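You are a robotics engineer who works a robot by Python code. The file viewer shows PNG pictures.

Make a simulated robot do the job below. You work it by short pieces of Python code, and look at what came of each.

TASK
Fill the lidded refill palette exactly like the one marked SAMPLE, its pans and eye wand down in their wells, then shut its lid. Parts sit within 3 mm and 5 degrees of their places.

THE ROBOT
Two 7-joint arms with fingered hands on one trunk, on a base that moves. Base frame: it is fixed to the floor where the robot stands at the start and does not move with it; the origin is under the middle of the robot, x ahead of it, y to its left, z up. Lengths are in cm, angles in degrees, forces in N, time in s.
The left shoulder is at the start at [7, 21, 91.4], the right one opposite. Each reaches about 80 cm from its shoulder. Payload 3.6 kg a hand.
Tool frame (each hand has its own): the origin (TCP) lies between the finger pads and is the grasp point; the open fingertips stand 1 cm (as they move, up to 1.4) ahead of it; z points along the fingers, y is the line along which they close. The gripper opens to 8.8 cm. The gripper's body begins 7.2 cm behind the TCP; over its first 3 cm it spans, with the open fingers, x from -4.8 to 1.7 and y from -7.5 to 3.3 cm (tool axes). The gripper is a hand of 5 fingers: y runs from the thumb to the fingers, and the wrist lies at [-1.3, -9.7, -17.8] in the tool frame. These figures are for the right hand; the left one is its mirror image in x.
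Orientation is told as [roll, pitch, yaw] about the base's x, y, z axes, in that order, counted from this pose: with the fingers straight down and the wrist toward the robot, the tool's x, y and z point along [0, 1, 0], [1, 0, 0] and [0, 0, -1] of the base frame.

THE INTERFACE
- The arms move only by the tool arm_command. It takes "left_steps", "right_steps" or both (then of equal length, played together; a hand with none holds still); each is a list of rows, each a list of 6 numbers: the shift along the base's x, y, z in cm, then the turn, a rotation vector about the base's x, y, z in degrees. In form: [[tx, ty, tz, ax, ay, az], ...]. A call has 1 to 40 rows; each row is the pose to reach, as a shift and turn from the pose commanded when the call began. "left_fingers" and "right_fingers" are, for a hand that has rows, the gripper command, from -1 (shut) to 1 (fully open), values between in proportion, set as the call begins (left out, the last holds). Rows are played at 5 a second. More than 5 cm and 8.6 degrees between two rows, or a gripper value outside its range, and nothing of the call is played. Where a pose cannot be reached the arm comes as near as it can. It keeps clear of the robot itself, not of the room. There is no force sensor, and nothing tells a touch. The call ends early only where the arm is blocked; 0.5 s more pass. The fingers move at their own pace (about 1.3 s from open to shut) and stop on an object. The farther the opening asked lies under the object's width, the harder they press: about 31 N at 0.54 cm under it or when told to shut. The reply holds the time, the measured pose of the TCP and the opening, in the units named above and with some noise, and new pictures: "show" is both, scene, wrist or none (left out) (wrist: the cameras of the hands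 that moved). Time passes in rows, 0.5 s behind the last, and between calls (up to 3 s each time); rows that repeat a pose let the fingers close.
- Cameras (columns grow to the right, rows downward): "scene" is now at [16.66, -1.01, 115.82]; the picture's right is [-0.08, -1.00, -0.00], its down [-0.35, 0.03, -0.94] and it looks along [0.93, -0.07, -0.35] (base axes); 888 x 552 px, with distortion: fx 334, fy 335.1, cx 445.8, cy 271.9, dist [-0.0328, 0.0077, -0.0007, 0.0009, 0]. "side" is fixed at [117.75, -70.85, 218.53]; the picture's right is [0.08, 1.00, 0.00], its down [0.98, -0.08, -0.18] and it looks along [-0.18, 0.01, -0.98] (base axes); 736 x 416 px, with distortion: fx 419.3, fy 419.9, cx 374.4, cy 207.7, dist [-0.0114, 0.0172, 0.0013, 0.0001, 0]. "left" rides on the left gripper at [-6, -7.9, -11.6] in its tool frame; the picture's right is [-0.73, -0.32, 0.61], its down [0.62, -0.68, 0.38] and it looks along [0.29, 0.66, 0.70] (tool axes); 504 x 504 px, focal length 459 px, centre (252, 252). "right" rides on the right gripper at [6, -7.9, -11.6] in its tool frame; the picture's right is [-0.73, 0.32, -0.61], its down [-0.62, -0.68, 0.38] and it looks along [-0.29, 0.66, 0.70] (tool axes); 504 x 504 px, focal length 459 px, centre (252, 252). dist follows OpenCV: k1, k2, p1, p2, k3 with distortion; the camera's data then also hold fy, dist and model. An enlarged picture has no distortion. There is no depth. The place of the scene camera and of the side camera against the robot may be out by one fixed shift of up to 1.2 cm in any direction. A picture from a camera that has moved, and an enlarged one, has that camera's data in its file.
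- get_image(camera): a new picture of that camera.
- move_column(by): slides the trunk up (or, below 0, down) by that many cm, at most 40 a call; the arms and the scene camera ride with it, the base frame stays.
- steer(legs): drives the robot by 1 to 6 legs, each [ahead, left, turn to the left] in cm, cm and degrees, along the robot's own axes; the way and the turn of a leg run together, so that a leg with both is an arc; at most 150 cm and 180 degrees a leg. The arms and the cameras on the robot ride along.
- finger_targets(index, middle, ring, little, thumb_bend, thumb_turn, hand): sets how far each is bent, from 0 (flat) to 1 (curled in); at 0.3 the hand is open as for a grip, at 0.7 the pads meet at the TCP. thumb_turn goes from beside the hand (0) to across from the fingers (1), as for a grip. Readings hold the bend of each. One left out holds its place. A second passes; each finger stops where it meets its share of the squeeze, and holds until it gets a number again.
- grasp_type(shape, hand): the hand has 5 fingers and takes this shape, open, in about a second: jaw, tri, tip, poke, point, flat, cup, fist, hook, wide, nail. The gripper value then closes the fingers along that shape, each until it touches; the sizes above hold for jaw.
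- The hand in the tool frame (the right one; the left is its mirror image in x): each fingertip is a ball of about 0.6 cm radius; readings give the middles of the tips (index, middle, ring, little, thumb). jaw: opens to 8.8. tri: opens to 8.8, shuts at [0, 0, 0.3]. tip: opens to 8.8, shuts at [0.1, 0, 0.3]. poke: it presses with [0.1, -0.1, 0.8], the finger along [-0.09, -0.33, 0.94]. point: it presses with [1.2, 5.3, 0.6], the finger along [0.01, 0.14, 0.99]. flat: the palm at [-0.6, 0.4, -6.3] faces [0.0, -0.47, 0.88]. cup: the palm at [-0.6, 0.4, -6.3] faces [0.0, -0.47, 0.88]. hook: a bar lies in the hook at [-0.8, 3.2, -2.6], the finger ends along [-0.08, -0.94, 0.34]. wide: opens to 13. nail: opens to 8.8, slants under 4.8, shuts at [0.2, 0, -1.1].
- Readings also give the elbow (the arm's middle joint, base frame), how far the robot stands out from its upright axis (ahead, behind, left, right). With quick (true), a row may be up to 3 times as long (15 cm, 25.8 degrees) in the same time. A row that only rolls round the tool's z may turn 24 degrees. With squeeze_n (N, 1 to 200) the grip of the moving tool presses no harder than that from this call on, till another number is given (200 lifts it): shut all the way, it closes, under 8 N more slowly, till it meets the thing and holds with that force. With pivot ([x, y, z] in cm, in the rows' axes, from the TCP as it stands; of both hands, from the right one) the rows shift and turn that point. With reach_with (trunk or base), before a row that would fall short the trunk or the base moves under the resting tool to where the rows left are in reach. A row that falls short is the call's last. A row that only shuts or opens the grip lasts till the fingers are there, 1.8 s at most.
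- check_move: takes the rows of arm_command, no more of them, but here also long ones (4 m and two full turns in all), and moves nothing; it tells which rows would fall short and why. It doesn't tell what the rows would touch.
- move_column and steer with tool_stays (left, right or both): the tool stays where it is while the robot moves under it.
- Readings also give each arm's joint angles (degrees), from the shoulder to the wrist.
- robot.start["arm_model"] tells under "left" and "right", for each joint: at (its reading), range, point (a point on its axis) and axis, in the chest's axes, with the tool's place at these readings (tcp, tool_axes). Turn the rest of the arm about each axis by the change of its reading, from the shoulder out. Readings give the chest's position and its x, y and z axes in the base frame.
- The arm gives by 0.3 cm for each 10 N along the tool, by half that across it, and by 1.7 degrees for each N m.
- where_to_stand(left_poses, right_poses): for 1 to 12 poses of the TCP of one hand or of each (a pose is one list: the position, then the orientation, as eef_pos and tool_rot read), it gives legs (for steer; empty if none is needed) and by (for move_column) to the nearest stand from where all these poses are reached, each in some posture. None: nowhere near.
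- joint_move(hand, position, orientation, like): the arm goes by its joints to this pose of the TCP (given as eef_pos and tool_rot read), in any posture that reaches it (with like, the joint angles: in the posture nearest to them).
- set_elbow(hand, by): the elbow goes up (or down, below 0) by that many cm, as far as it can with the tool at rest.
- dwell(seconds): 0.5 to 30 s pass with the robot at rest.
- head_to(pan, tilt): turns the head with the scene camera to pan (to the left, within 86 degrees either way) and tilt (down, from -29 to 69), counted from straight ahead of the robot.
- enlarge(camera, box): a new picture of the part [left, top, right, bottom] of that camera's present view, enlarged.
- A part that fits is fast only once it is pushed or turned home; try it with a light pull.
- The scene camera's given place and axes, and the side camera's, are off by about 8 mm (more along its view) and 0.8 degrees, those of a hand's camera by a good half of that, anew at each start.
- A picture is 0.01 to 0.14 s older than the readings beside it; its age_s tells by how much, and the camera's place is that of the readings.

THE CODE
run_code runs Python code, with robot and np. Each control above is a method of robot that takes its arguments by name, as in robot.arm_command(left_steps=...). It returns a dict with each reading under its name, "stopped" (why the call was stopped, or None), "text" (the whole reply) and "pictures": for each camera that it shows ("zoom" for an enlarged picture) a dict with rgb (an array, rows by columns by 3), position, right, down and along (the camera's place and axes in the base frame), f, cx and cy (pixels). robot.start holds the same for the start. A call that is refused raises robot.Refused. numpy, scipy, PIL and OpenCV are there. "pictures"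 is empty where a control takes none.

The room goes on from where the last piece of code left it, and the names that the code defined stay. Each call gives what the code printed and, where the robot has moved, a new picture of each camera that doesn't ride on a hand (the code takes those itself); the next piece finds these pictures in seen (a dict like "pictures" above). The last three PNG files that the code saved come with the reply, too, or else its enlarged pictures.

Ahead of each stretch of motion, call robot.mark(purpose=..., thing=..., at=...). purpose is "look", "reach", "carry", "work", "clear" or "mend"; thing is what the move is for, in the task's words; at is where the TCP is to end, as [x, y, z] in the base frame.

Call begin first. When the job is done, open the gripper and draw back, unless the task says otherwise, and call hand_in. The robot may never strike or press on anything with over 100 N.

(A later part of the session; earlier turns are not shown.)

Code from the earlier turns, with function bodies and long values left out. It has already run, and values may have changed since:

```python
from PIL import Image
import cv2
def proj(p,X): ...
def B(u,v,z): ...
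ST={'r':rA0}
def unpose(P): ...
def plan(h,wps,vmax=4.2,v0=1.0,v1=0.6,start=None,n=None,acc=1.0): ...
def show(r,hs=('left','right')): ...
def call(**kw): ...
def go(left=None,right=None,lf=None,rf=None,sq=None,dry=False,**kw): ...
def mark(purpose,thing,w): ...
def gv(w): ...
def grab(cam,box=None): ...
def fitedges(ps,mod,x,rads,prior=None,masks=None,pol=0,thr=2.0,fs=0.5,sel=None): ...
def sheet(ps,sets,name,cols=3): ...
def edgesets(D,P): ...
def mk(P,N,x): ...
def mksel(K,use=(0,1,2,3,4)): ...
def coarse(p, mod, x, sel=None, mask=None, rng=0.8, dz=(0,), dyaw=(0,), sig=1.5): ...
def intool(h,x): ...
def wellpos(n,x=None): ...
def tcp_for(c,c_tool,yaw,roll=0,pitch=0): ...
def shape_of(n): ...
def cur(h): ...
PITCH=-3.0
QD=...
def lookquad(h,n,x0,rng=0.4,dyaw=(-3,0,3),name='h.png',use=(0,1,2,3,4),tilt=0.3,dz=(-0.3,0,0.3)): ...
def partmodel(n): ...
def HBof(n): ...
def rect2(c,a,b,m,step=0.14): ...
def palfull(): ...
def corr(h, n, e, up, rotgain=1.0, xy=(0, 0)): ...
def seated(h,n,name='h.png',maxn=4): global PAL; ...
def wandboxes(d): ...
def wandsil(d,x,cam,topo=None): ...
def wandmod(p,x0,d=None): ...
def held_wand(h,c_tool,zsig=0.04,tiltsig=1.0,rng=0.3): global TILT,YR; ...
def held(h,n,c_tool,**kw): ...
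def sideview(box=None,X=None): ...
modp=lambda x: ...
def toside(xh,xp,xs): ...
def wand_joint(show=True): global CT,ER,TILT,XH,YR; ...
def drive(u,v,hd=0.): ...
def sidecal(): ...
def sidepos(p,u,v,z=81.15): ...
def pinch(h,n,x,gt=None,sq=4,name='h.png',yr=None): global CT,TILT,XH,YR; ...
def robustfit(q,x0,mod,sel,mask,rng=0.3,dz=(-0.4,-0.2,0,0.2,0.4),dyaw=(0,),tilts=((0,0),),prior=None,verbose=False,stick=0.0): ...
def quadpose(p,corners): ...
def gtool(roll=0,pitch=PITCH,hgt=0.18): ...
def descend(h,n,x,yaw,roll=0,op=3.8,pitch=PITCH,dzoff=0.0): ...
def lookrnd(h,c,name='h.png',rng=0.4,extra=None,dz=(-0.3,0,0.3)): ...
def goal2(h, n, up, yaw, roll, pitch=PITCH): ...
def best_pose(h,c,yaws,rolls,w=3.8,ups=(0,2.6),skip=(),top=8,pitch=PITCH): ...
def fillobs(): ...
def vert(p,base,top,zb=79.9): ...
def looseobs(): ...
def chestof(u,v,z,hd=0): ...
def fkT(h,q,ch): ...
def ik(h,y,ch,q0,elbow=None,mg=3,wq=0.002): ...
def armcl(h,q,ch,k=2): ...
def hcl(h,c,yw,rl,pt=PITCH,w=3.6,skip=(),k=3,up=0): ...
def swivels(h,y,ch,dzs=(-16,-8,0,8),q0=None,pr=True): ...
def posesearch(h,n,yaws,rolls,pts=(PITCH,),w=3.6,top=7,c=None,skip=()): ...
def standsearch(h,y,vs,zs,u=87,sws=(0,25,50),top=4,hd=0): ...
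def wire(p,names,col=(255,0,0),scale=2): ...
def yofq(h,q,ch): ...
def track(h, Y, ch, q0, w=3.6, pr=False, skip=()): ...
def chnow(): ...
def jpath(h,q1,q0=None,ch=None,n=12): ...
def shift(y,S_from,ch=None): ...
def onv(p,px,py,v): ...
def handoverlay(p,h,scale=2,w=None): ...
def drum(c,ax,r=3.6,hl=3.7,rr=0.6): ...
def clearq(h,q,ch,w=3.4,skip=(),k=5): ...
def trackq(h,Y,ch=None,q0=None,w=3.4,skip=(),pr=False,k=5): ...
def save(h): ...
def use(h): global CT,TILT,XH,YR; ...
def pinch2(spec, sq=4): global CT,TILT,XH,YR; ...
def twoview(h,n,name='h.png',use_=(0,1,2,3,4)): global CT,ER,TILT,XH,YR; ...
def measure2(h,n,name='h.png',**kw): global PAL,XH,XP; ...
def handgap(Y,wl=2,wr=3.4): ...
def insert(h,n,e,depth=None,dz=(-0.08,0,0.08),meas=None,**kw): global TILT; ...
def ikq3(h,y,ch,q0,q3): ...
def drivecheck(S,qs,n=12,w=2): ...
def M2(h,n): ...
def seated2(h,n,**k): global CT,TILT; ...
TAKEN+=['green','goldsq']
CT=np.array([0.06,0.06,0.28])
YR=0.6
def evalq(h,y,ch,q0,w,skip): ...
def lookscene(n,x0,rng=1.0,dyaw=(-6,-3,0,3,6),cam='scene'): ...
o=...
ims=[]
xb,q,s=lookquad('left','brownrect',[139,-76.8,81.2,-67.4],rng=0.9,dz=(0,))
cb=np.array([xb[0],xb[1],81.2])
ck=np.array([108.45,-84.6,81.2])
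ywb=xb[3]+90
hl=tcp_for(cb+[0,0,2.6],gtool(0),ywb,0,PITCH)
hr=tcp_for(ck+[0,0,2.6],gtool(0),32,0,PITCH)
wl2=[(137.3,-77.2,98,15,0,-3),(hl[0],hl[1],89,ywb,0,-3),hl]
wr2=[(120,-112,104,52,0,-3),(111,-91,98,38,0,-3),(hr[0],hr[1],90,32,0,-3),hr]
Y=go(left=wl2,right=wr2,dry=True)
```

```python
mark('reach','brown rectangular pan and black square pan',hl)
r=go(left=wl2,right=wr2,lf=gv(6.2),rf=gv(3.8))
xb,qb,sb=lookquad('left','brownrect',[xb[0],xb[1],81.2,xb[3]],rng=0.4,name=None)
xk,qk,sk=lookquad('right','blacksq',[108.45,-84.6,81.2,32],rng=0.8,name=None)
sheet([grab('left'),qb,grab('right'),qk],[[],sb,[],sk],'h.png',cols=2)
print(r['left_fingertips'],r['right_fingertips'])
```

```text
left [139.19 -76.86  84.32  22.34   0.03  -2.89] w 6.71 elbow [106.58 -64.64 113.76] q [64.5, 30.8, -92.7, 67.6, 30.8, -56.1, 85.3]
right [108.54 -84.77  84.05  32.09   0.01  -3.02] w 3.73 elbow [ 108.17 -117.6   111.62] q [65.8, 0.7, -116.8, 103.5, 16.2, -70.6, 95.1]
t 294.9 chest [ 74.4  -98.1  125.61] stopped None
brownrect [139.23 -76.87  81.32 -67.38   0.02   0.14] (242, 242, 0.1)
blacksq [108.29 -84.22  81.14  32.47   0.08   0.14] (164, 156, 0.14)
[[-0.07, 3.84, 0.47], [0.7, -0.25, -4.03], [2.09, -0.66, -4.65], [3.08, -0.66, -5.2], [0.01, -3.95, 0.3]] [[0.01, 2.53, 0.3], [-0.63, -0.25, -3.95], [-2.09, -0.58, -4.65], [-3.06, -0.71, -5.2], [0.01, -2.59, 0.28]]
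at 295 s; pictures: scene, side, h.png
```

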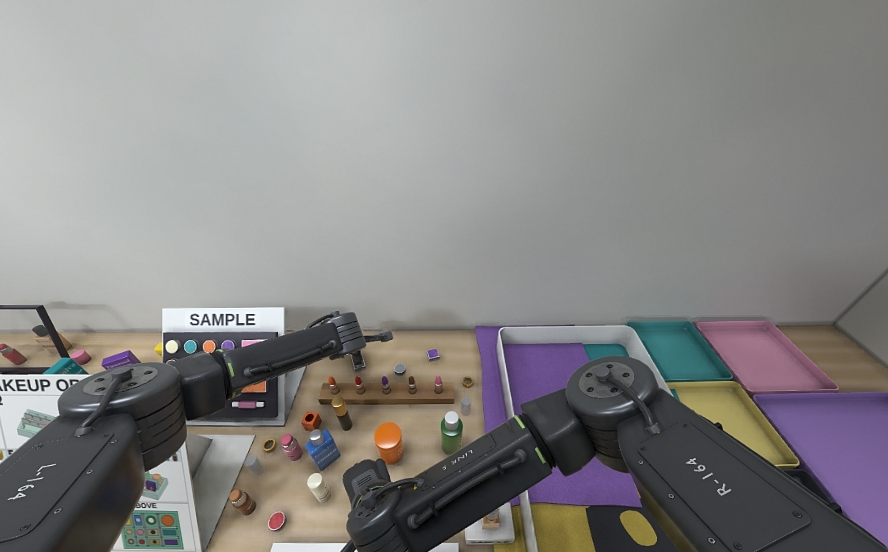

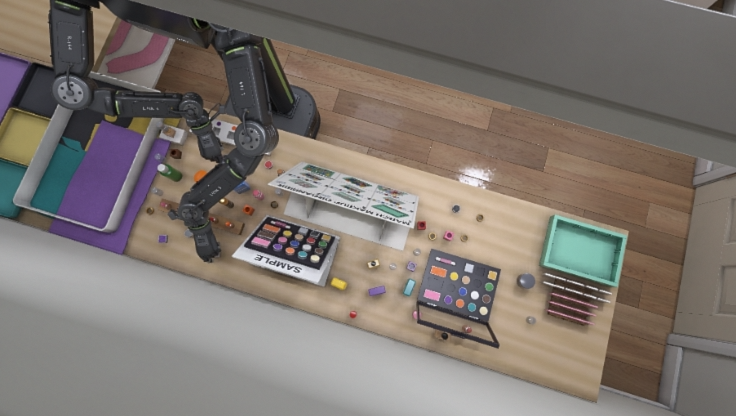

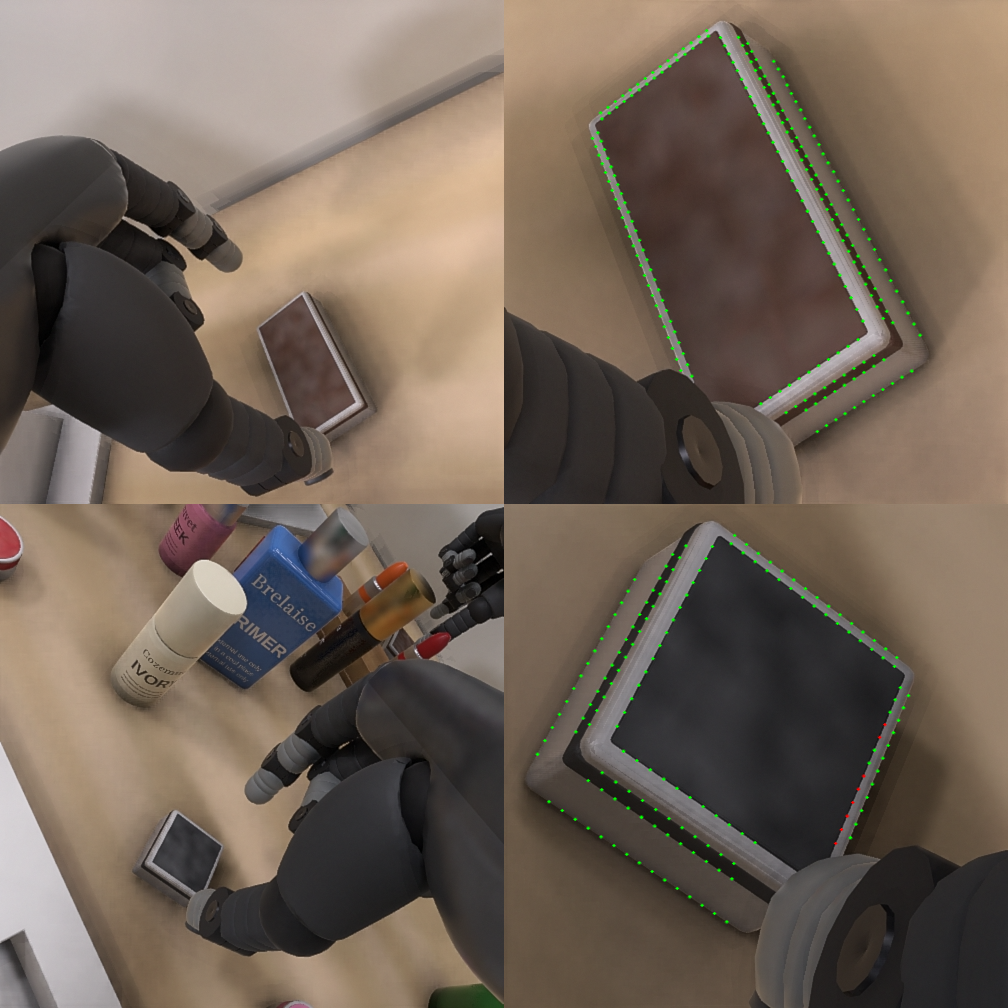

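```python
gt=gtool(0)
tl=tcp_for(xb[:3],gt,xb[3]+90,0,PITCH);tr=tcp_for(xk[:3],gt,xk[3],0,PITCH)
mark('reach','brown rectangular pan and black square pan',tl)
r=go(left=[tl],right=[(tr[0],tr[1],83.0,tr[3],0,-3),tr],v0=0.9,v1=0.4,acc=0.5)
xb,qb,sb=lookquad('left','brownrect',xb,dyaw=(0,),name=None,dz=(-0.1,0,0.1),rng=0.25)
xk,qk,sk=lookquad('right','blacksq',xk,dyaw=(0,),name=None,dz=(-0.1,0,0.1),rng=0.25)
print(intool('left',xb)[0],intool('right',xk)[0],'want',gt)
sheet([grab('left'),qb,grab('right'),qk],[[],sb,[],sk],'h.png',cols=2)
```

```text
left [139.13 -76.85  81.38  22.85  -0.34  -3.12] w 6.71 elbow [106.56 -66.04 111.81] q [61.6, 27.9, -92.6, 61.8, 28.5, -52.6, 86.7]
right [108.23 -84.29  81.5   32.54  -0.11  -2.88] w 3.73 elbow [ 107.37 -116.74  110.8 ] q [63.2, -1.0, -119.0, 98.8, 13.8, -67.9, 95.9]
t 296.3 chest [ 74.39 -98.08 125.62] stopped None
brownrect [139.05 -76.8   81.16 -67.34  -0.13  -0.16] (233, 226, 0.16)
blacksq [108.31 -84.21  81.16  32.47   0.1    0.06] (164, 145, 0.19)
[ 0.08 -0.07  0.22] [0.02 0.1  0.35] want [ 0.   -0.01  0.32]
at 296 s; pictures: scene, side, h.png
```

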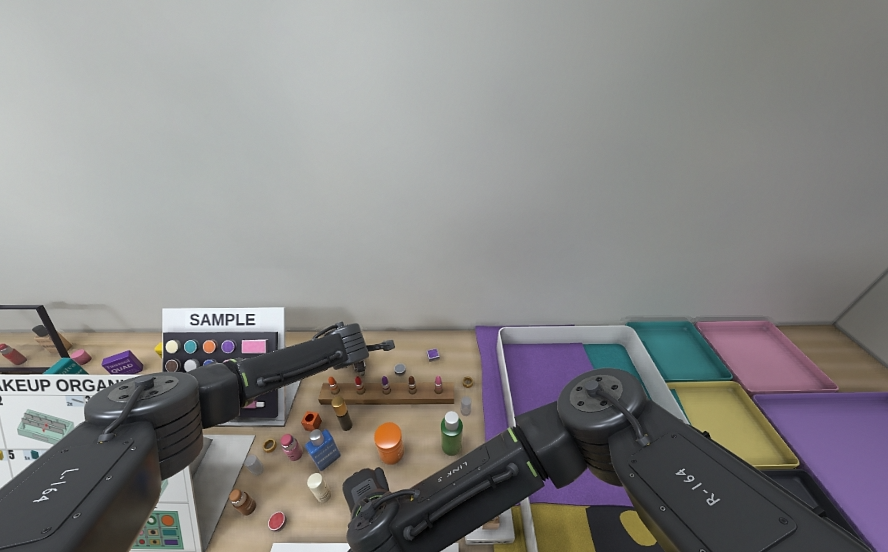

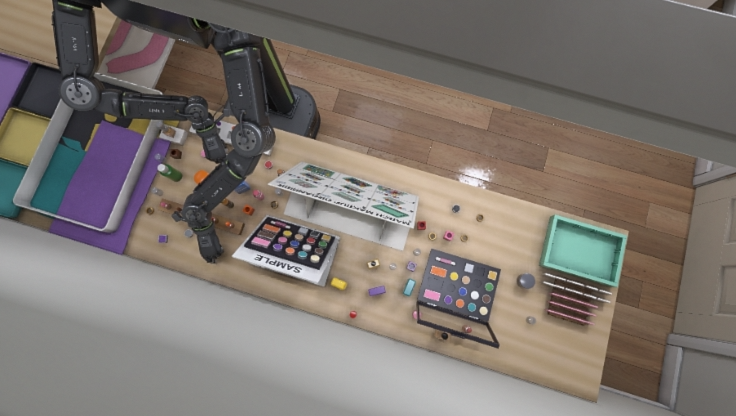

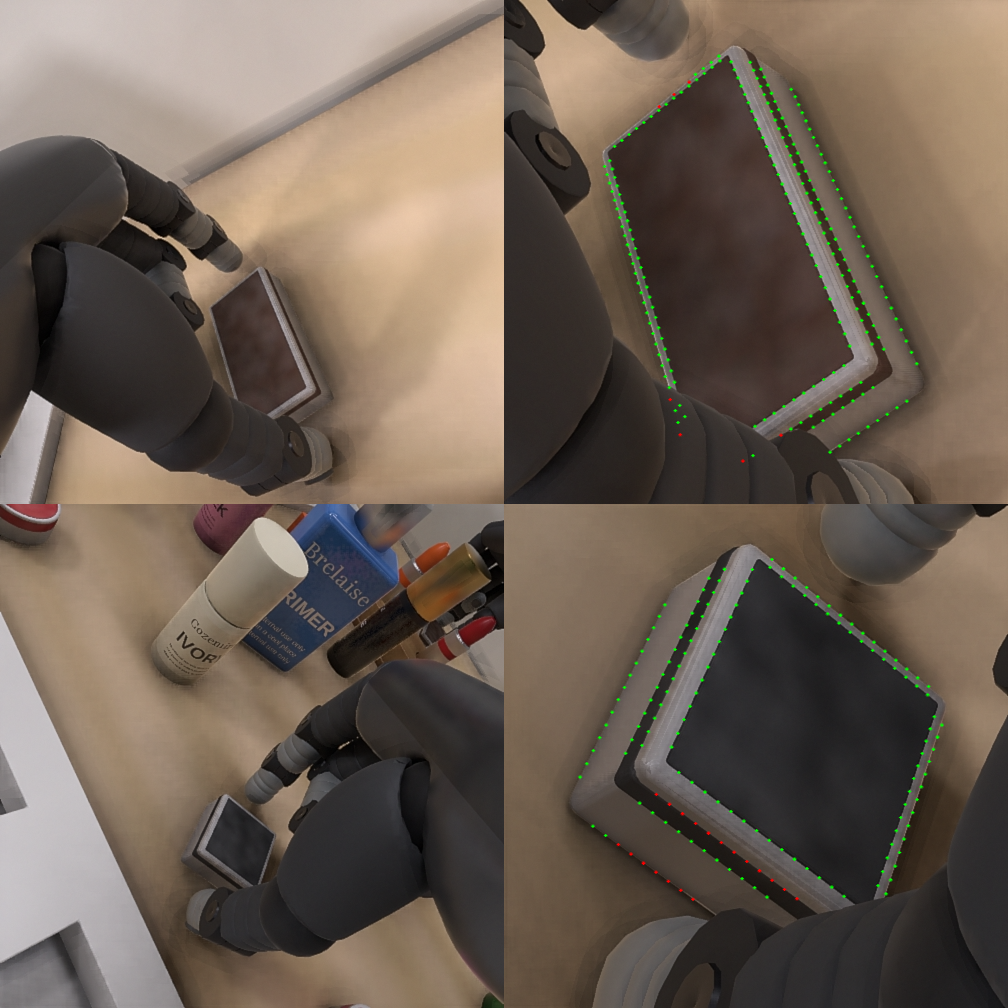

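```python
mark('reach','brown rectangular pan and black square pan',tl)
pinch2({'left':('brownrect',xb,np.array([0,-0.03,0.22]),-90.2),'right':('blacksq',xk,gt)})
```

```text
left shift [-0.07  0.06  0.  ]
right shift [0.08 0.08 0.  ]
left [139.01 -76.82  81.51  22.86  -0.2   -3.19] w 4.6 tips [-0.03, 2.72, 0.22] [0.0, -3.29, 0.29]
held [138.86 -76.87  81.24 -67.17   0.82  -0.06] (205, 201, 0.14) tool [ 0.01 -0.18  0.26] yaw in hand -90.03
right [108.19 -84.33  81.45  32.48  -0.22  -2.84] w 2.11 tips [-0.02, 1.71, 0.32] [-0.06, -1.78, 0.33]
held [108.33 -84.33  81.1   32.11   0.12  -1.05] (100, 92, 0.19) tool [-0.07  0.11  0.36] yaw in hand -0.37
at 298 s; pictures: scene, side, h.png
```

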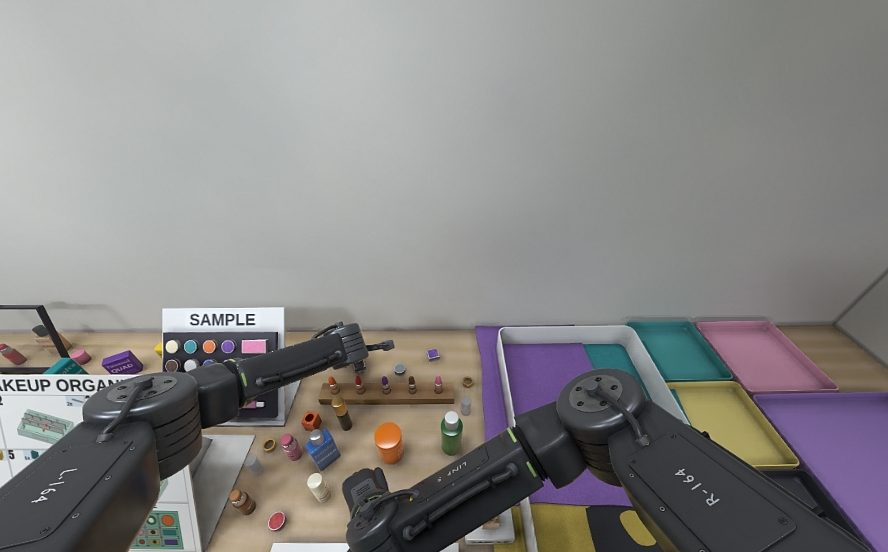

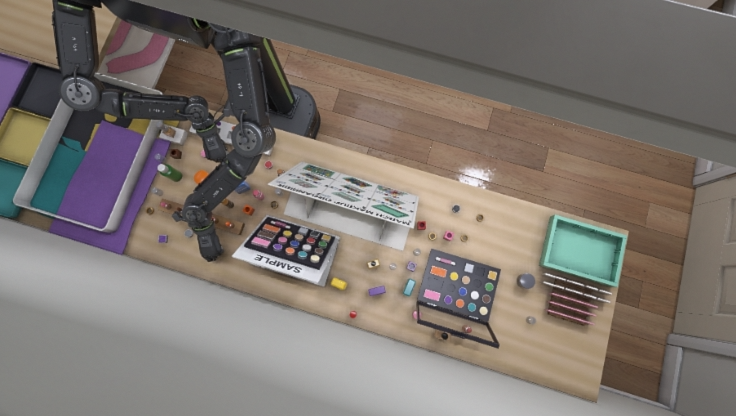

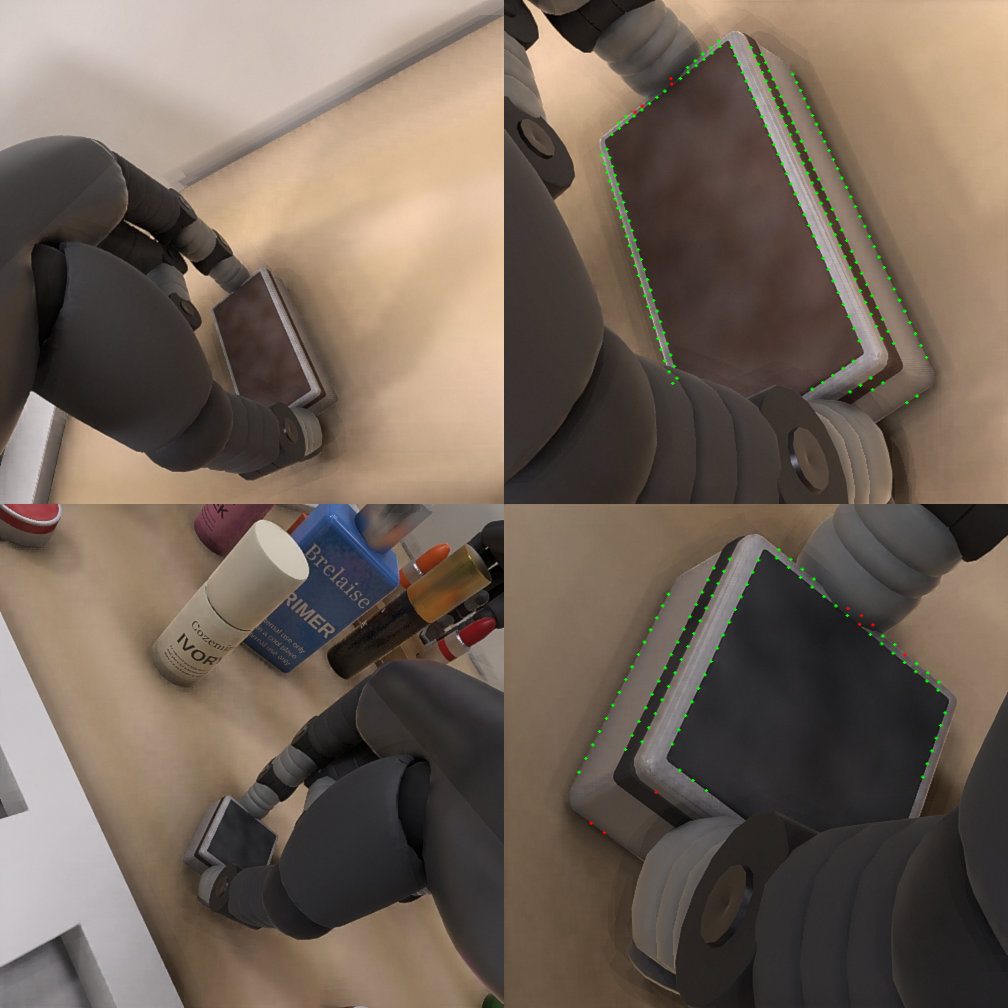

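```python
TAKEN+=['brownrect','blacksq'];looseobs()
use('left');gl=goal2('left','brownrect',0.9,0.2-YR-180,0);print(YR,CT,gl)
use('right');gr=goal2('right','blacksq',0.9,0.2-YR,0);print(YR,CT,gr)
gl=tuple(map(float,gl));gr=tuple(map(float,gr))
for su in (73,75,77,79):
  for sv in (2,6,10):
    ch=chestof(su,sv,125.6)
    q,er=ikq3('left',tuple(np.array(gl)-[0,0,1.3,0,0,0]),ch,np.array([65,23,-100,85,60,-34,0.]),-105)
    s=f'{su} {sv} L {q.round(0).astype(int).tolist()} {er:.2f}'
    for q3 in(-110,-120):
        q2,er2=ikq3('right',tuple(np.array(gr)-[0,0,1.3,0,0,0]),ch,np.array([71,19,-117,97,21,-65,112.]),q3)
        s+=f' | R {q2.round(0).astype(int).tolist()} {er2:.2f} {[c[0] for c in clearq("right",q2,ch,3.3,k=40) if c[1]=="card"]}'
    print(s)
```

```text
-90.03174644604738 [ 0.01 -0.18  0.26] (np.float64(128.1507774255767), np.float64(-4.944355009497305), np.float64(83.51872759148966), np.float64(-89.76825355395262), np.float64(0.0), np.float64(-3.0))
-0.3722993331302362 [-0.07  0.11  0.36] (np.float64(120.18528526329519), np.float64(8.360932045705662), np.float64(83.60066629150988), np.float64(0.5722993331302362), np.float64(0.0), np.float64(-3.0))
73 2 L [67, 0, -105, 37, 132, -43, -77] 0.00 | R [65, 6, -110, 88, 22, -74, 105] 0.00 [4.03] | R [72, 3, -120, 88, 28, -70, 113] 0.00 [5.18]
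73 6 L [65, -11, -105, 22, 135, -47, -81] 0.00 | R [65, 14, -110, 94, 19, -73, 104] 0.00 [4.26] | R [73, 10, -120, 94, 25, -70, 113] 0.00 [5.23]
73 10 L [63, -19, -105, 11, 135, -47, -82] 0.98 | R [65, 21, -110, 99, 17, -72, 104] 0.00 [4.83] | R [73, 17, -120, 99, 21, -69, 112] 0.00 [5.56]
75 2 L [67, 5, -105, 49, 125, -39, -69] 0.00 | R [63, 7, -110, 91, 20, -77, 106] 0.00 [2.87] | R [71, 3, -120, 91, 27, -73, 115] 0.00 [4.14]
75 6 L [66, -3, -105, 40, 127, -40, -70] 0.00 | R [63, 14, -110, 97, 18, -76, 106] 0.00 [3.1] | R [72, 10, -120, 97, 23, -73, 115] 0.00 [4.17]
75 10 L [64, -15, -105, 23, 131, -44, -75] 0.00 | R [63, 22, -110, 103, 15, -75, 105] 0.00 [3.66] | R [71, 18, -120, 103, 20, -72, 114] 0.00 [4.44]
77 2 L [67, 9, -105, 58, 119, -35, -62] 0.00 | R [62, 7, -110, 95, 18, -80, 107] 0.00 [1.86] | R [70, 3, -120, 95, 25, -77, 117] 0.00 [2.6]
77 6 L [67, 1, -105, 51, 120, -36, -62] 0.00 | R [62, 15, -110, 101, 16, -80, 107] 0.00 [2.06] | R [70, 11, -120, 101, 21, -76, 116] 0.00 [2.81]
77 10 L [65, -7, -105, 40, 122, -38, -64] 0.00 | R [62, 22, -110, 106, 13, -78, 106] 0.00 [2.59] | R [70, 18, -120, 106, 18, -75, 115] 0.00 [3.44]
79 2 L [67, 12, -105, 65, 112, -33, -55] 0.00 | R [63, 7, -113, 98, 19, -81, 111] 0.37 [0.19] | R [69, 4, -120, 98, 24, -80, 118] 0.00 [1.17]
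79 6 L [66, 5, -105, 59, 113, -33, -54] 0.00 | R [62, 15, -112, 104, 15, -81, 109] 0.31 [0.72] | R [69, 11, -120, 104, 20, -80, 117] 0.00 [1.31]
79 10 L [66, -3, -105, 50, 114, -34, -55] 0.00 | R [60, 23, -110, 109, 11, -81, 107] 0.00 [1.58] | R [68, 19, -120, 109, 16, -79, 116] 0.00 [1.88]
at 298 s; pictures: none, as the robot has not moved
```

```python
S=chestof(73.5,2.5,125.6)
pl=unpose(cur('left'));pr=unpose(cur('right'))
wl=[(pl[0],pl[1],86,pl[3],0,-3),(138,-78,95,12,0,-3),(133,-84,103.5,-20,0,-3),(128.5,-90,106,-50,0,-3)]
wr=[(pr[0],pr[1],87,pr[3],0,-3),(110,-89,97,36,0,-3),(118,-106,104,48,0,-3),(124.7,-120,105,57,0,-3)]
Y=go(left=wl,right=wr,dry=True,v0=0.5,vmax=3.8)
ql=trackq('left',Y['left'],w=5.0,pr=True);qr=trackq('right',Y['right'],w=2.6);handgap(Y,5,2.6)
drivecheck(S,{'left':ql,'right':qr},n=40,w=5)
yl0=yofq('left',ql,S);yr0=yofq('right',qr,S);print(yl0,yr0)
wl2=[(127.8,3,100,-70,0,-3),(gl[0],gl[1]+0.5,91,-87,0,-3),(gl[0],gl[1],86.5,gl[3],0,-3),gl]
Yl=plan('left',wl2,start=yl0);trackq('left',Yl,S,ql,w=5,pr=True);handgap({'left':Yl,'right':[yr0]*len(Yl)},5,2.6)
```

```text
18 rows; every row is in reach
0 [139.  -76.8  82.   22.9  -0.2  -3.2] [62, 28, -92, 63, 29, -53, 86] 0.0 [(3.1, 'rack', 'thumb'), (3.93, 'table', 'curled'), (4.35, 'lip1', 'thumb')]
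1 [139.  -76.8  83.4  22.9  -0.1  -3.1] [63, 30, -92, 65, 30, -55, 86] 0.0 [(3.47, 'rack', 'tips'), (4.36, 'lip1', 'thumb'), (4.5, 'card', 'fore')]
2 [139.  -76.8  85.7  22.9  -0.   -3. ] [65, 32, -92, 69, 31, -58, 85] 0.0 [(4.39, 'lip1', 'thumb'), (4.48, 'card', 'fore'), (4.54, 'rack', 'tips')]
3 [138.9 -77.   89.   21.2   0.   -3. ] [68, 35, -91, 75, 34, -61, 82] 0.0 [(5.0, 'card', 'fore'), (5.06, 'lip1', 'tips'), (5.72, 'lip0', 'tips')]
4 [138.5 -77.5  92.5  16.6   0.   -3. ] [72, 38, -90, 81, 37, -62, 78] 0.0 [(6.18, 'card', 'fore'), (6.53, 'wall', 'index'), (6.63, 'lip1', 'tips')]
5 [137.8 -78.2  95.7  10.6   0.   -3. ] [74, 41, -90, 87, 40, -62, 72] 0.0 [(7.08, 'wall', 'index'), (7.55, 'card', 'fore'), (8.65, 'board', 'curled')]
6 [137.  -79.2  98.    4.4   0.   -3. ] [77, 43, -90, 91, 43, -61, 66] 0.0 [(7.89, 'wall', 'index'), (8.82, 'card', 'fore'), (9.0, 'palette', 'tips')]
7 [136.  -80.3  99.8  -1.7   0.   -3. ] [79, 45, -89, 95, 47, -60, 61] 0.0 [(8.87, 'wall', 'index'), (9.0, 'palette', 'tips'), (9.0, 'table', 'tips')]
8 [135.  -81.6 101.4  -7.8   0.   -3. ] [80, 46, -89, 98, 50, -59, 56] 0.0 [(9.0, 'palette', 'tips'), (9.0, 'table', 'tips'), (9.93, 'wall', 'index')]
9 [134.  -82.8 102.6 -13.9   0.   -3. ] [81, 47, -89, 100, 54, -57, 50] 0.0 [(9.0, 'palette', 'tips'), (9.0, 'table', 'tips'), (11.03, 'wall', 'index')]
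10 [133.  -84.  103.5 -20.    0.   -3. ] [82, 47, -89, 102, 57, -56, 44] 0.0 [(9.0, 'palette', 'tips'), (9.0, 'table', 'tips'), (12.09, 'wall', 'curled')]
11 [132.1 -85.2 104.3 -26.2   0.   -3. ] [83, 47, -88, 103, 61, -54, 38] 0.0 [(9.0, 'palette', 'tips'), (9.0, 'table', 'tips'), (12.75, 'wall', 'palm')]
12 [131.1 -86.4 105.  -32.3   0.   -3. ] [84, 47, -88, 104, 65, -53, 32] 0.0 [(9.0, 'palette', 'tips'), (9.0, 'table', 'tips'), (13.32, 'card', 'fore')]
13 [130.2 -87.6 105.5 -38.4   0.   -3. ] [84, 47, -88, 104, 70, -52, 25] 0.0 [(9.0, 'palette', 'tips'), (9.0, 'table', 'tips'), (13.67, 'card', 'fore')]
14 [129.5 -88.6 105.8 -43.2   0.   -3. ] [84, 47, -87, 104, 73, -51, 20] 0.0 [(9.0, 'palette', 'tips'), (9.0, 'table', 'tips'), (13.82, 'card', 'fore')]
15 [129.  -89.3 106.  -46.8   0.   -3. ] [84, 46, -87, 104, 76, -51, 16] 0.0 [(9.0, 'palette', 'tips'), (9.0, 'table', 'tips'), (13.84, 'card', 'fore')]
16 [128.6 -89.8 106.  -49.    0.   -3. ] [84, 46, -87, 104, 78, -51, 13] 0.0 [(9.0, 'palette', 'tips'), (9.0, 'table', 'tips'), (13.82, 'card', 'fore')]
17 [128.5 -90.  106.  -50.    0.   -3. ] [84, 46, -87, 104, 78, -51, 12] 0.0 [(9.0, 'palette', 'tips'), (9.0, 'table', 'tips'), (13.81, 'card', 'fore')]
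left 18 worst [(3.1, 'rack', 'thumb', 0), (3.93, 'table', 'curled', 0), (4.35, 'lip1', 'thumb', 0), (4.48, 'card', 'fore', 2), (4.96, 'lip0', 'palm', 0)] end q [84, 46, -87, 104, 78, -51, 12] [105. -58. 123.]
right 18 worst [(2.27, 'holder', 'tips', 0), (3.59, 'orangejar', 'curled', 0), (3.6, 'creamtube', 'index', 0), (3.89, 'table', 'curled', 0), (5.75, 'pan_pink', 'curled', 0)] end q [98, 65, -106, 106, 107, -43, -25] [  96. -146.  127.]
gap between hands 11.0 8
left while driving [(7.89, 'card', 'thumb'), (7.91, 'card', 'thumb'), (7.92, 'card', 'thumb')]
right while driving [(4.19, 'card', 'thumb'), (4.2, 'card', 'thumb'), (4.22, 'card', 'thumb')]
[127.79  11.44 106.15 -49.12   0.17  -3.07] [124.46 -18.62 105.11  57.9   -0.12  -3.14]
0 [127.8  10.8 105.8 -50.7   0.2  -3.1] [84, 45, -87, 103, 79, -50, 10] 0.0 [(9.0, 'palette', 'tips'), (9.0, 'table', 'tips'), (12.19, 'lidT', 'tips')]
1 [127.8   9.5 105.1 -54.    0.1  -3. ] [83, 43, -87, 101, 81, -50, 6] 0.0 [(9.0, 'palette', 'tips'), (9.0, 'table', 'tips'), (11.85, 'lidT', 'tips')]
2 [127.8   7.6 103.8 -58.8   0.1  -3. ] [82, 39, -87, 98, 83, -49, 0] 0.0 [(9.0, 'palette', 'tips'), (9.0, 'table', 'tips'), (11.35, 'lidT', 'tips')]
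3 [127.8   5.  101.7 -65.3   0.   -3. ] [79, 34, -87, 93, 86, -48, -9] 0.0 [(9.0, 'palette', 'tips'), (9.0, 'table', 'tips'), (10.52, 'lidT', 'curled')]
4 [127.8   2.1  99.2 -72.    0.   -3. ] [76, 29, -87, 87, 90, -47, -19] 0.0 [(8.95, 'lidT', 'curled'), (9.0, 'palette', 'tips'), (9.0, 'table', 'tips')]
5 [127.9  -0.8  96.6 -78.2   0.   -3. ] [73, 22, -86, 79, 94, -48, -29] 0.0 [(7.76, 'lidT', 'curled'), (8.75, 'lidtab', 'curled'), (8.75, 'lidwin', 'curled')]
6 [128.1  -3.3  93.6 -83.8   0.   -3. ] [70, 16, -85, 69, 97, -49, -40] 0.0 [(6.14, 'tealbox', 'tips'), (7.07, 'lidT', 'curled'), (7.85, 'lidR', 'curled')]
7 [128.2  -4.6  90.3 -87.7   0.   -3. ] [66, 10, -84, 60, 99, -50, -51] 0.0 [(3.29, 'tealbox', 'tips'), (6.45, 'lidR', 'curled'), (6.65, 'lidT', 'palm')]
8 [128.2  -4.9  87.5 -89.6   0.   -3. ] [64, 7, -83, 53, 101, -51, -58] 0.0 [(2.45, 'tealbox', 'index'), (5.12, 'in_orangerect', 'tips'), (5.14, 'in_pinkrect', 'tips')]
9 [128.2  -4.9  85.4 -89.8   0.   -3. ] [62, 5, -83, 49, 102, -50, -62] 0.0 [(2.42, 'tealbox', 'index'), (3.39, 'in_orangerect', 'tips'), (3.41, 'in_pinkrect', 'tips')]
10 [128.2  -4.9  84.1 -89.8   0.   -3. ] [60, 4, -82, 45, 102, -50, -65] 0.0 [(2.42, 'tealbox', 'index'), (2.51, 'in_orangerect', 'tips'), (2.53, 'in_pinkrect', 'tips')]
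11 [128.2  -4.9  83.5 -89.8   0.   -3. ] [60, 3, -82, 44, 103, -50, -66] 0.0 [(2.24, 'in_orangerect', 'tips'), (2.25, 'in_pinkrect', 'tips'), (2.42, 'tealbox', 'index')]
left 12 worst [(2.24, 'in_orangerect', 'tips', 11), (2.25, 'in_pinkrect', 'tips', 11), (2.42, 'tealbox', 'index', 9), (2.78, 'in_yellow', 'tips', 11), (2.8, 'in_purple', 'tips', 11)] end q [60, 3, -82, 44, 103, -50, -66] [107.  22. 111.]
gap between hands 11.2 6
at 298 s; pictures: scene, side
```

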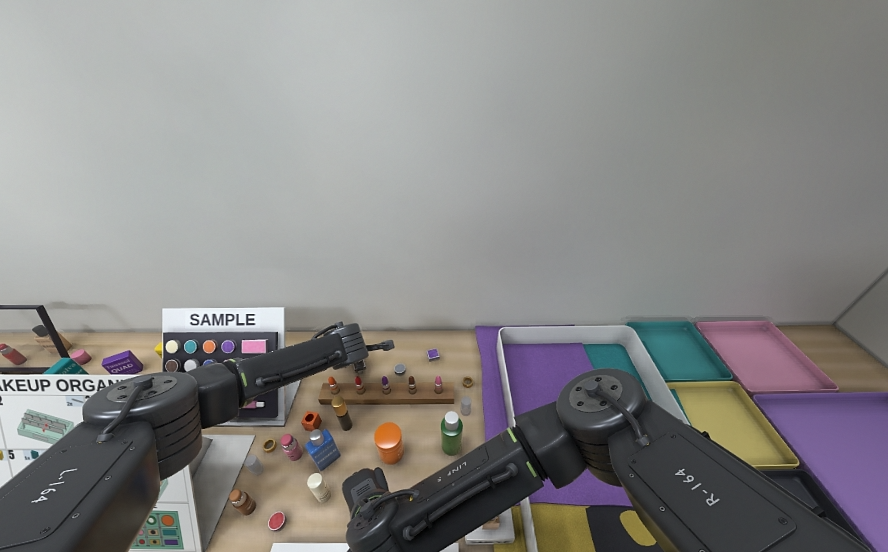

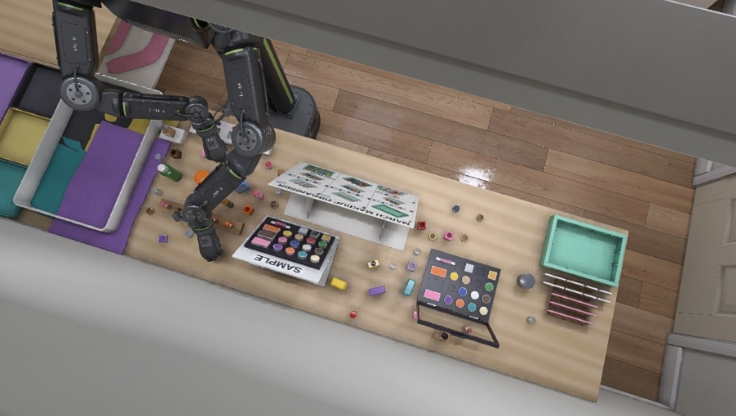

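```python
mark('carry','brown rectangular pan and black square pan',wl[-1])
rows=[[0,0,z,0,0,0] for z in(0.4,0.9,1.5)]
r=call(left_steps=rows,right_steps=rows);show(r,['left','right'])
ims=[];sets=[]
for h,n in(('left','brownrect'),('right','blacksq')):
    use(h);XH,t,q2,s2_=held(h,n,CT,dz=(-0.1,0,0.1));CT=t[0].copy();save(h);ims+=[grab(h),q2];sets+=[[],s2_]
sheet(ims,sets,'h.png',cols=2)
```

```text
left [139.09 -77.08  83.1   22.89  -0.31  -3.23] w 4.55 elbow [106.62 -65.09 112.56] q [62.7, 29.5, -91.9, 65.2, 29.0, -55.0, 86.2]
right [108.23 -84.33  83.05  32.46  -0.05  -2.83] w 2.11 elbow [ 107.76 -117.01  111.39] q [64.4, -0.6, -117.6, 101.0, 15.4, -69.5, 95.0]
t 299.2 chest [ 74.4  -98.08 125.62] stopped None
held [138.94 -77.16  82.86 -67.6   -0.23  -0.85] (204, 197, 0.21) tool [-0.02 -0.18  0.24] yaw in hand -90.49
held [108.38 -84.33  82.7   31.98   0.44  -1.06] (101, 97, 0.2) tool [-0.07  0.11  0.35] yaw in hand -0.48
at 299 s; pictures: scene, side, h.png
```

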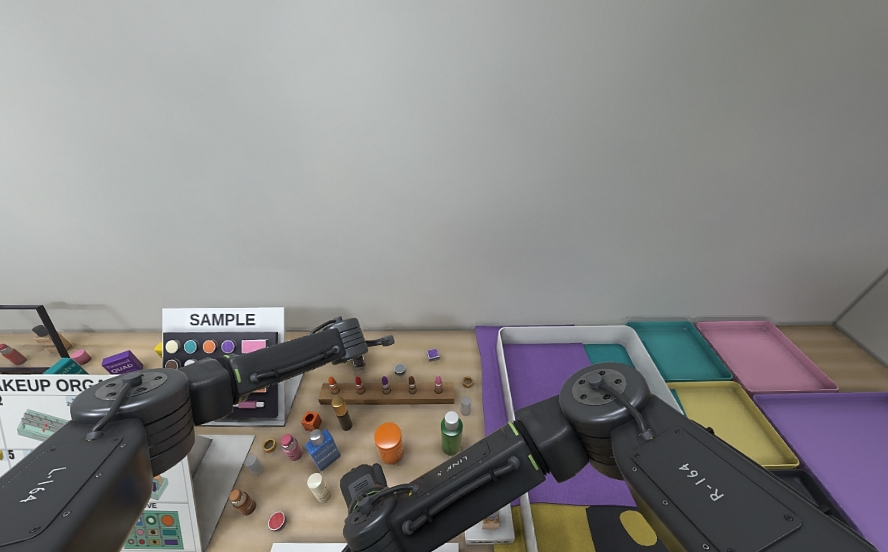

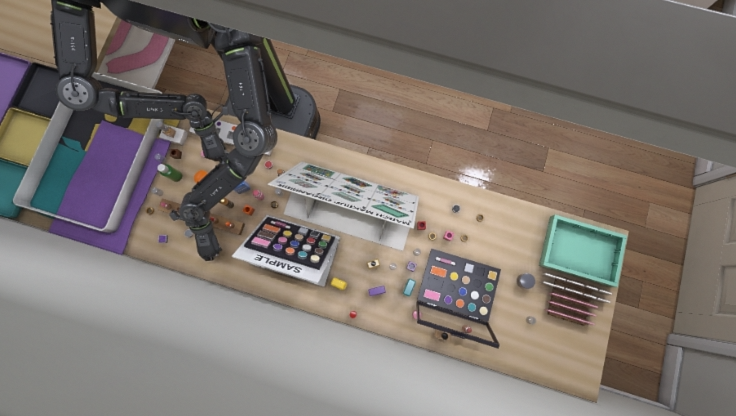

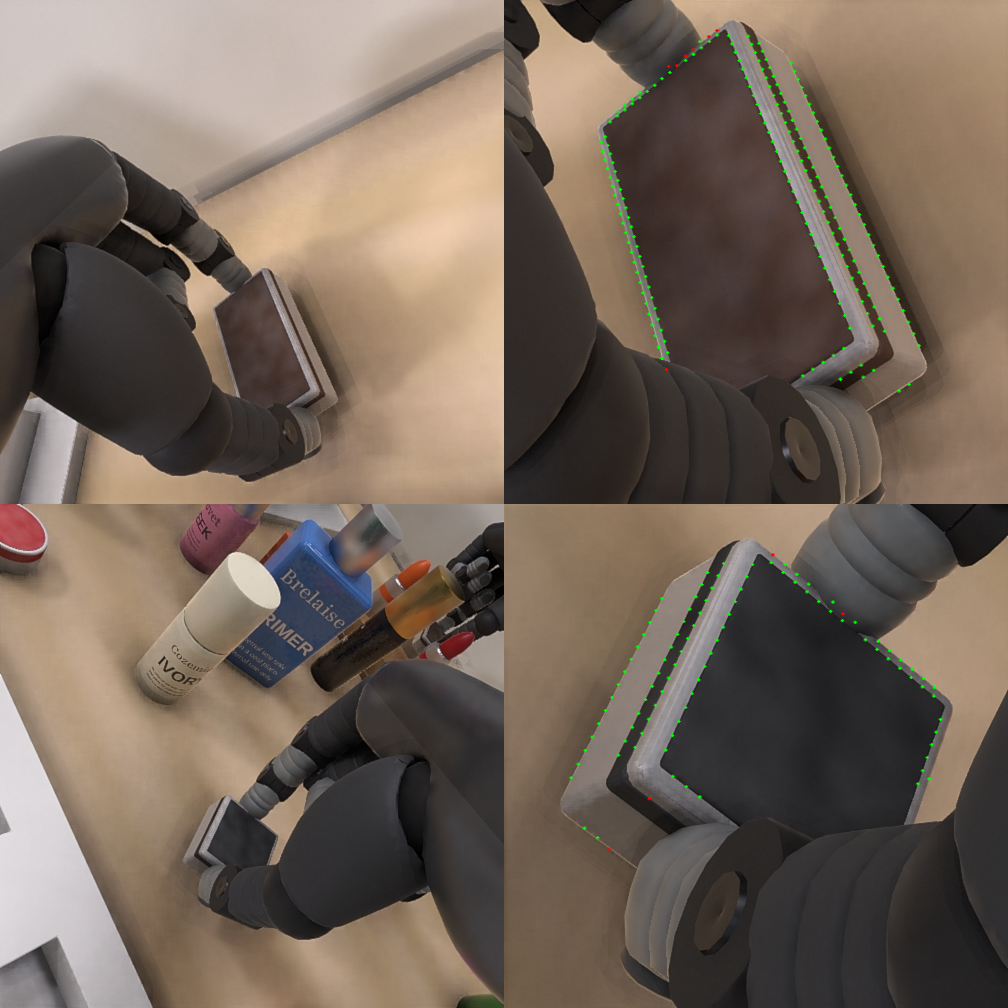

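```python
wl=[(139.05,-77.1,87,22.5,0,-3),(138,-78.3,95,12,0,-3),(133,-84,103.5,-20,0,-3),(128.5,-90,106,-50,0,-3)]
wr=[(108.25,-84.35,88,32.5,0,-3),(110,-89,97,36,0,-3),(118,-106,104,48,0,-3),(125.3,-120,105,57,0,-3)]
r=go(left=wl,right=wr,v0=0.8,vmax=3.8)
ims=[];sets=[]
for h,n in(('left','brownrect'),('right','blacksq')):
    use(h);XH,t,q2,s2_=held(h,n,CT,dz=(-0.1,0,0.1));ims+=[grab(h),q2];sets+=[[],s2_]
sheet(ims,sets,'h.png',cols=2)
drivecheck(S,{h:np.array(ST['r'][h+'_joint angles']) for h in('left','right')},n=40,w=4)
```

```text
left [128.44 -89.87 106.06 -50.08   0.54  -2.85] w 4.55 elbow [104.62 -57.45 124.03] q [85.4, 46.4, -88.4, 104.9, 78.0, -49.9, 12.2]
right [ 125.35 -119.93  104.97   56.94   -0.04   -3.13] w 2.11 elbow [  96.73 -145.76  128.58] q [104.3, 62.5, -114.3, 105.7, 109.9, -39.3, -25.7]
t 304.3 chest [ 74.43 -98.37 125.79] stopped None
held [ 128.35  -89.79  105.74 -140.11   -0.11   -0.06] (209, 201, 0.14) tool [-0.02 -0.14  0.31] yaw in hand -90.04
held [ 125.5  -119.87  104.6    56.41    0.65   -1.46] (102, 99, 0.19) tool [-0.09  0.11  0.38] yaw in hand -0.52
left while driving [(8.03, 'card', 'thumb'), (8.05, 'card', 'thumb'), (8.07, 'card', 'thumb')]
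right while driving [(4.76, 'card', 'thumb'), (4.78, 'card', 'thumb'), (4.79, 'card', 'thumb')]
at 304 s; pictures: scene, side, h.png
```

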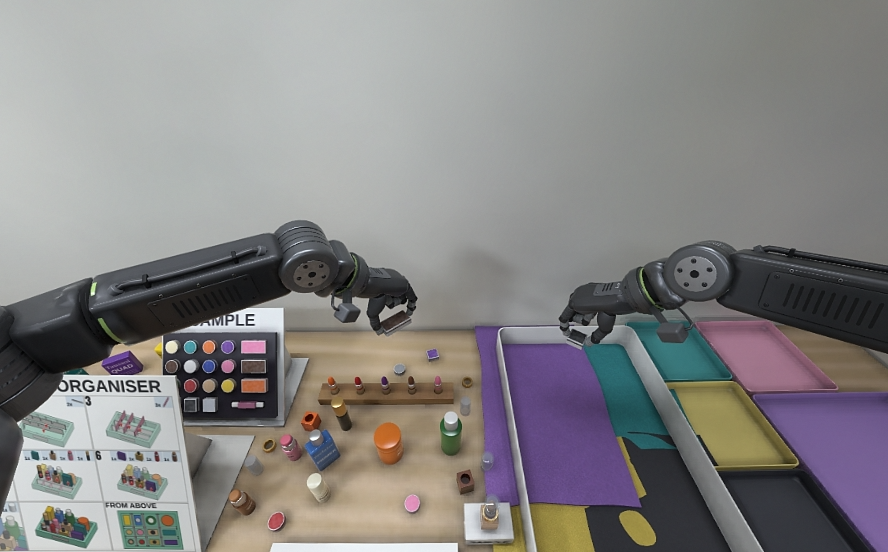

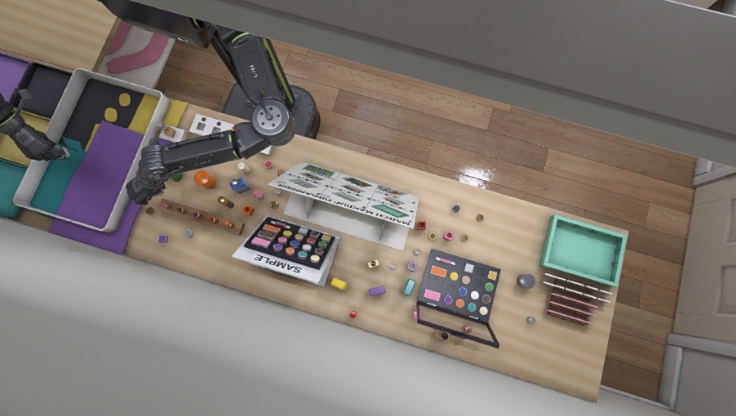

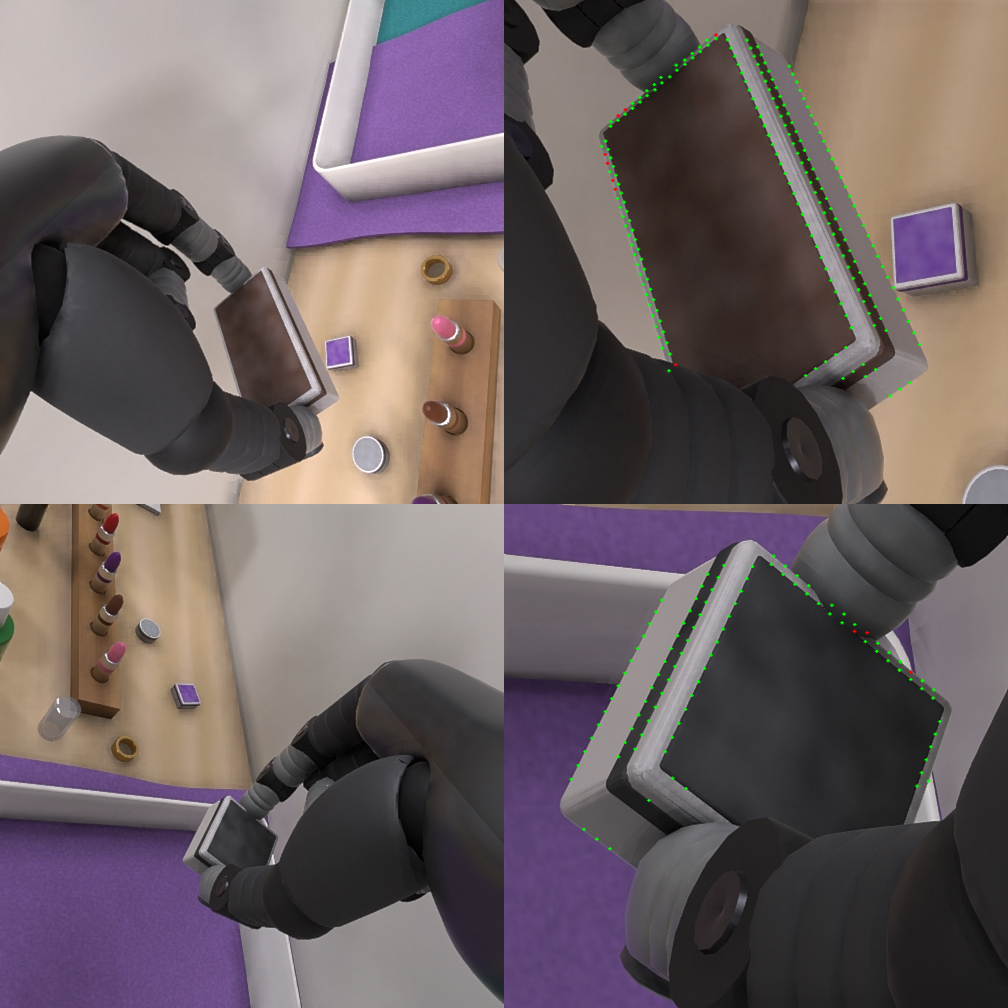

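```python
mark('carry','brown rectangular pan and black square pan',(127.8,11.4,106))
r=drive(73.5,2.5);show(r,['left','right'])
use('left');PAL=np.array([126.17,6.36,81.05,0.22,0,0])
XH,t,q2,s2_=held('left','brownrect',CT,dz=(-0.1,0,0.1))
gl=tuple(map(float,goal2('left','brownrect',0.9,0.2-YR-180,0)))
wl2=[(127.8,3,100,-70,0,-3),(gl[0],gl[1]+0.5,91,-87,0,-3),(gl[0],gl[1],86.5,gl[3],0,-3),gl]
Y=go(left=wl2,dry=True,v0=0.7,vmax=3.8);trackq('left',Y['left'],w=5);handgap({'left':Y['left'],'right':[unpose(cur('right'))]*len(Y['left'])},5,2.6)
sheet([grab('left'),grab('right')],[[],[]],'h.png',cols=2);print(gl)
```

```text
leg [-1.46, 100.86, 0.89] base [72.93  4.41  0.  ] 0.74 t 309.9 None
left [126.94  14.3  106.03 -48.45   0.65  -2.8 ] w 4.58 elbow [102.32  45.97 124.08] q [85.4, 46.4, -88.4, 104.9, 78.0, -49.9, 12.2]
right [124.72 -15.62 104.96  58.61   0.12  -3.24] w 2.22 elbow [ 96.68 -42.1  128.5 ] q [104.3, 62.4, -114.3, 105.6, 109.9, -39.3, -25.7]
t 309.9 chest [ 73.18   4.41 125.73] stopped None
held [ 126.87   14.4   105.71 -139.05   -0.07    0.36] (201, 196, 0.11) tool [ 0.01 -0.14  0.31] yaw in hand -90.6
13 rows; every row is in reach
left 13 worst [(2.22, 'in_orangerect', 'tips', 12), (2.24, 'in_pinkrect', 'tips', 12), (2.39, 'tealbox', 'index', 10), (2.78, 'in_yellow', 'tips', 12), (2.8, 'in_purple', 'tips', 12)] end q [61, -5, -81, 33, 104, -51, -71] [106.  21. 111.]
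gap between hands 8.2 7
(128.1823922755698, -4.954494203129601, 83.49529869338835, -89.19833738008585, 0.0, -3.0)
at 310 s; pictures: scene, side, h.png
```

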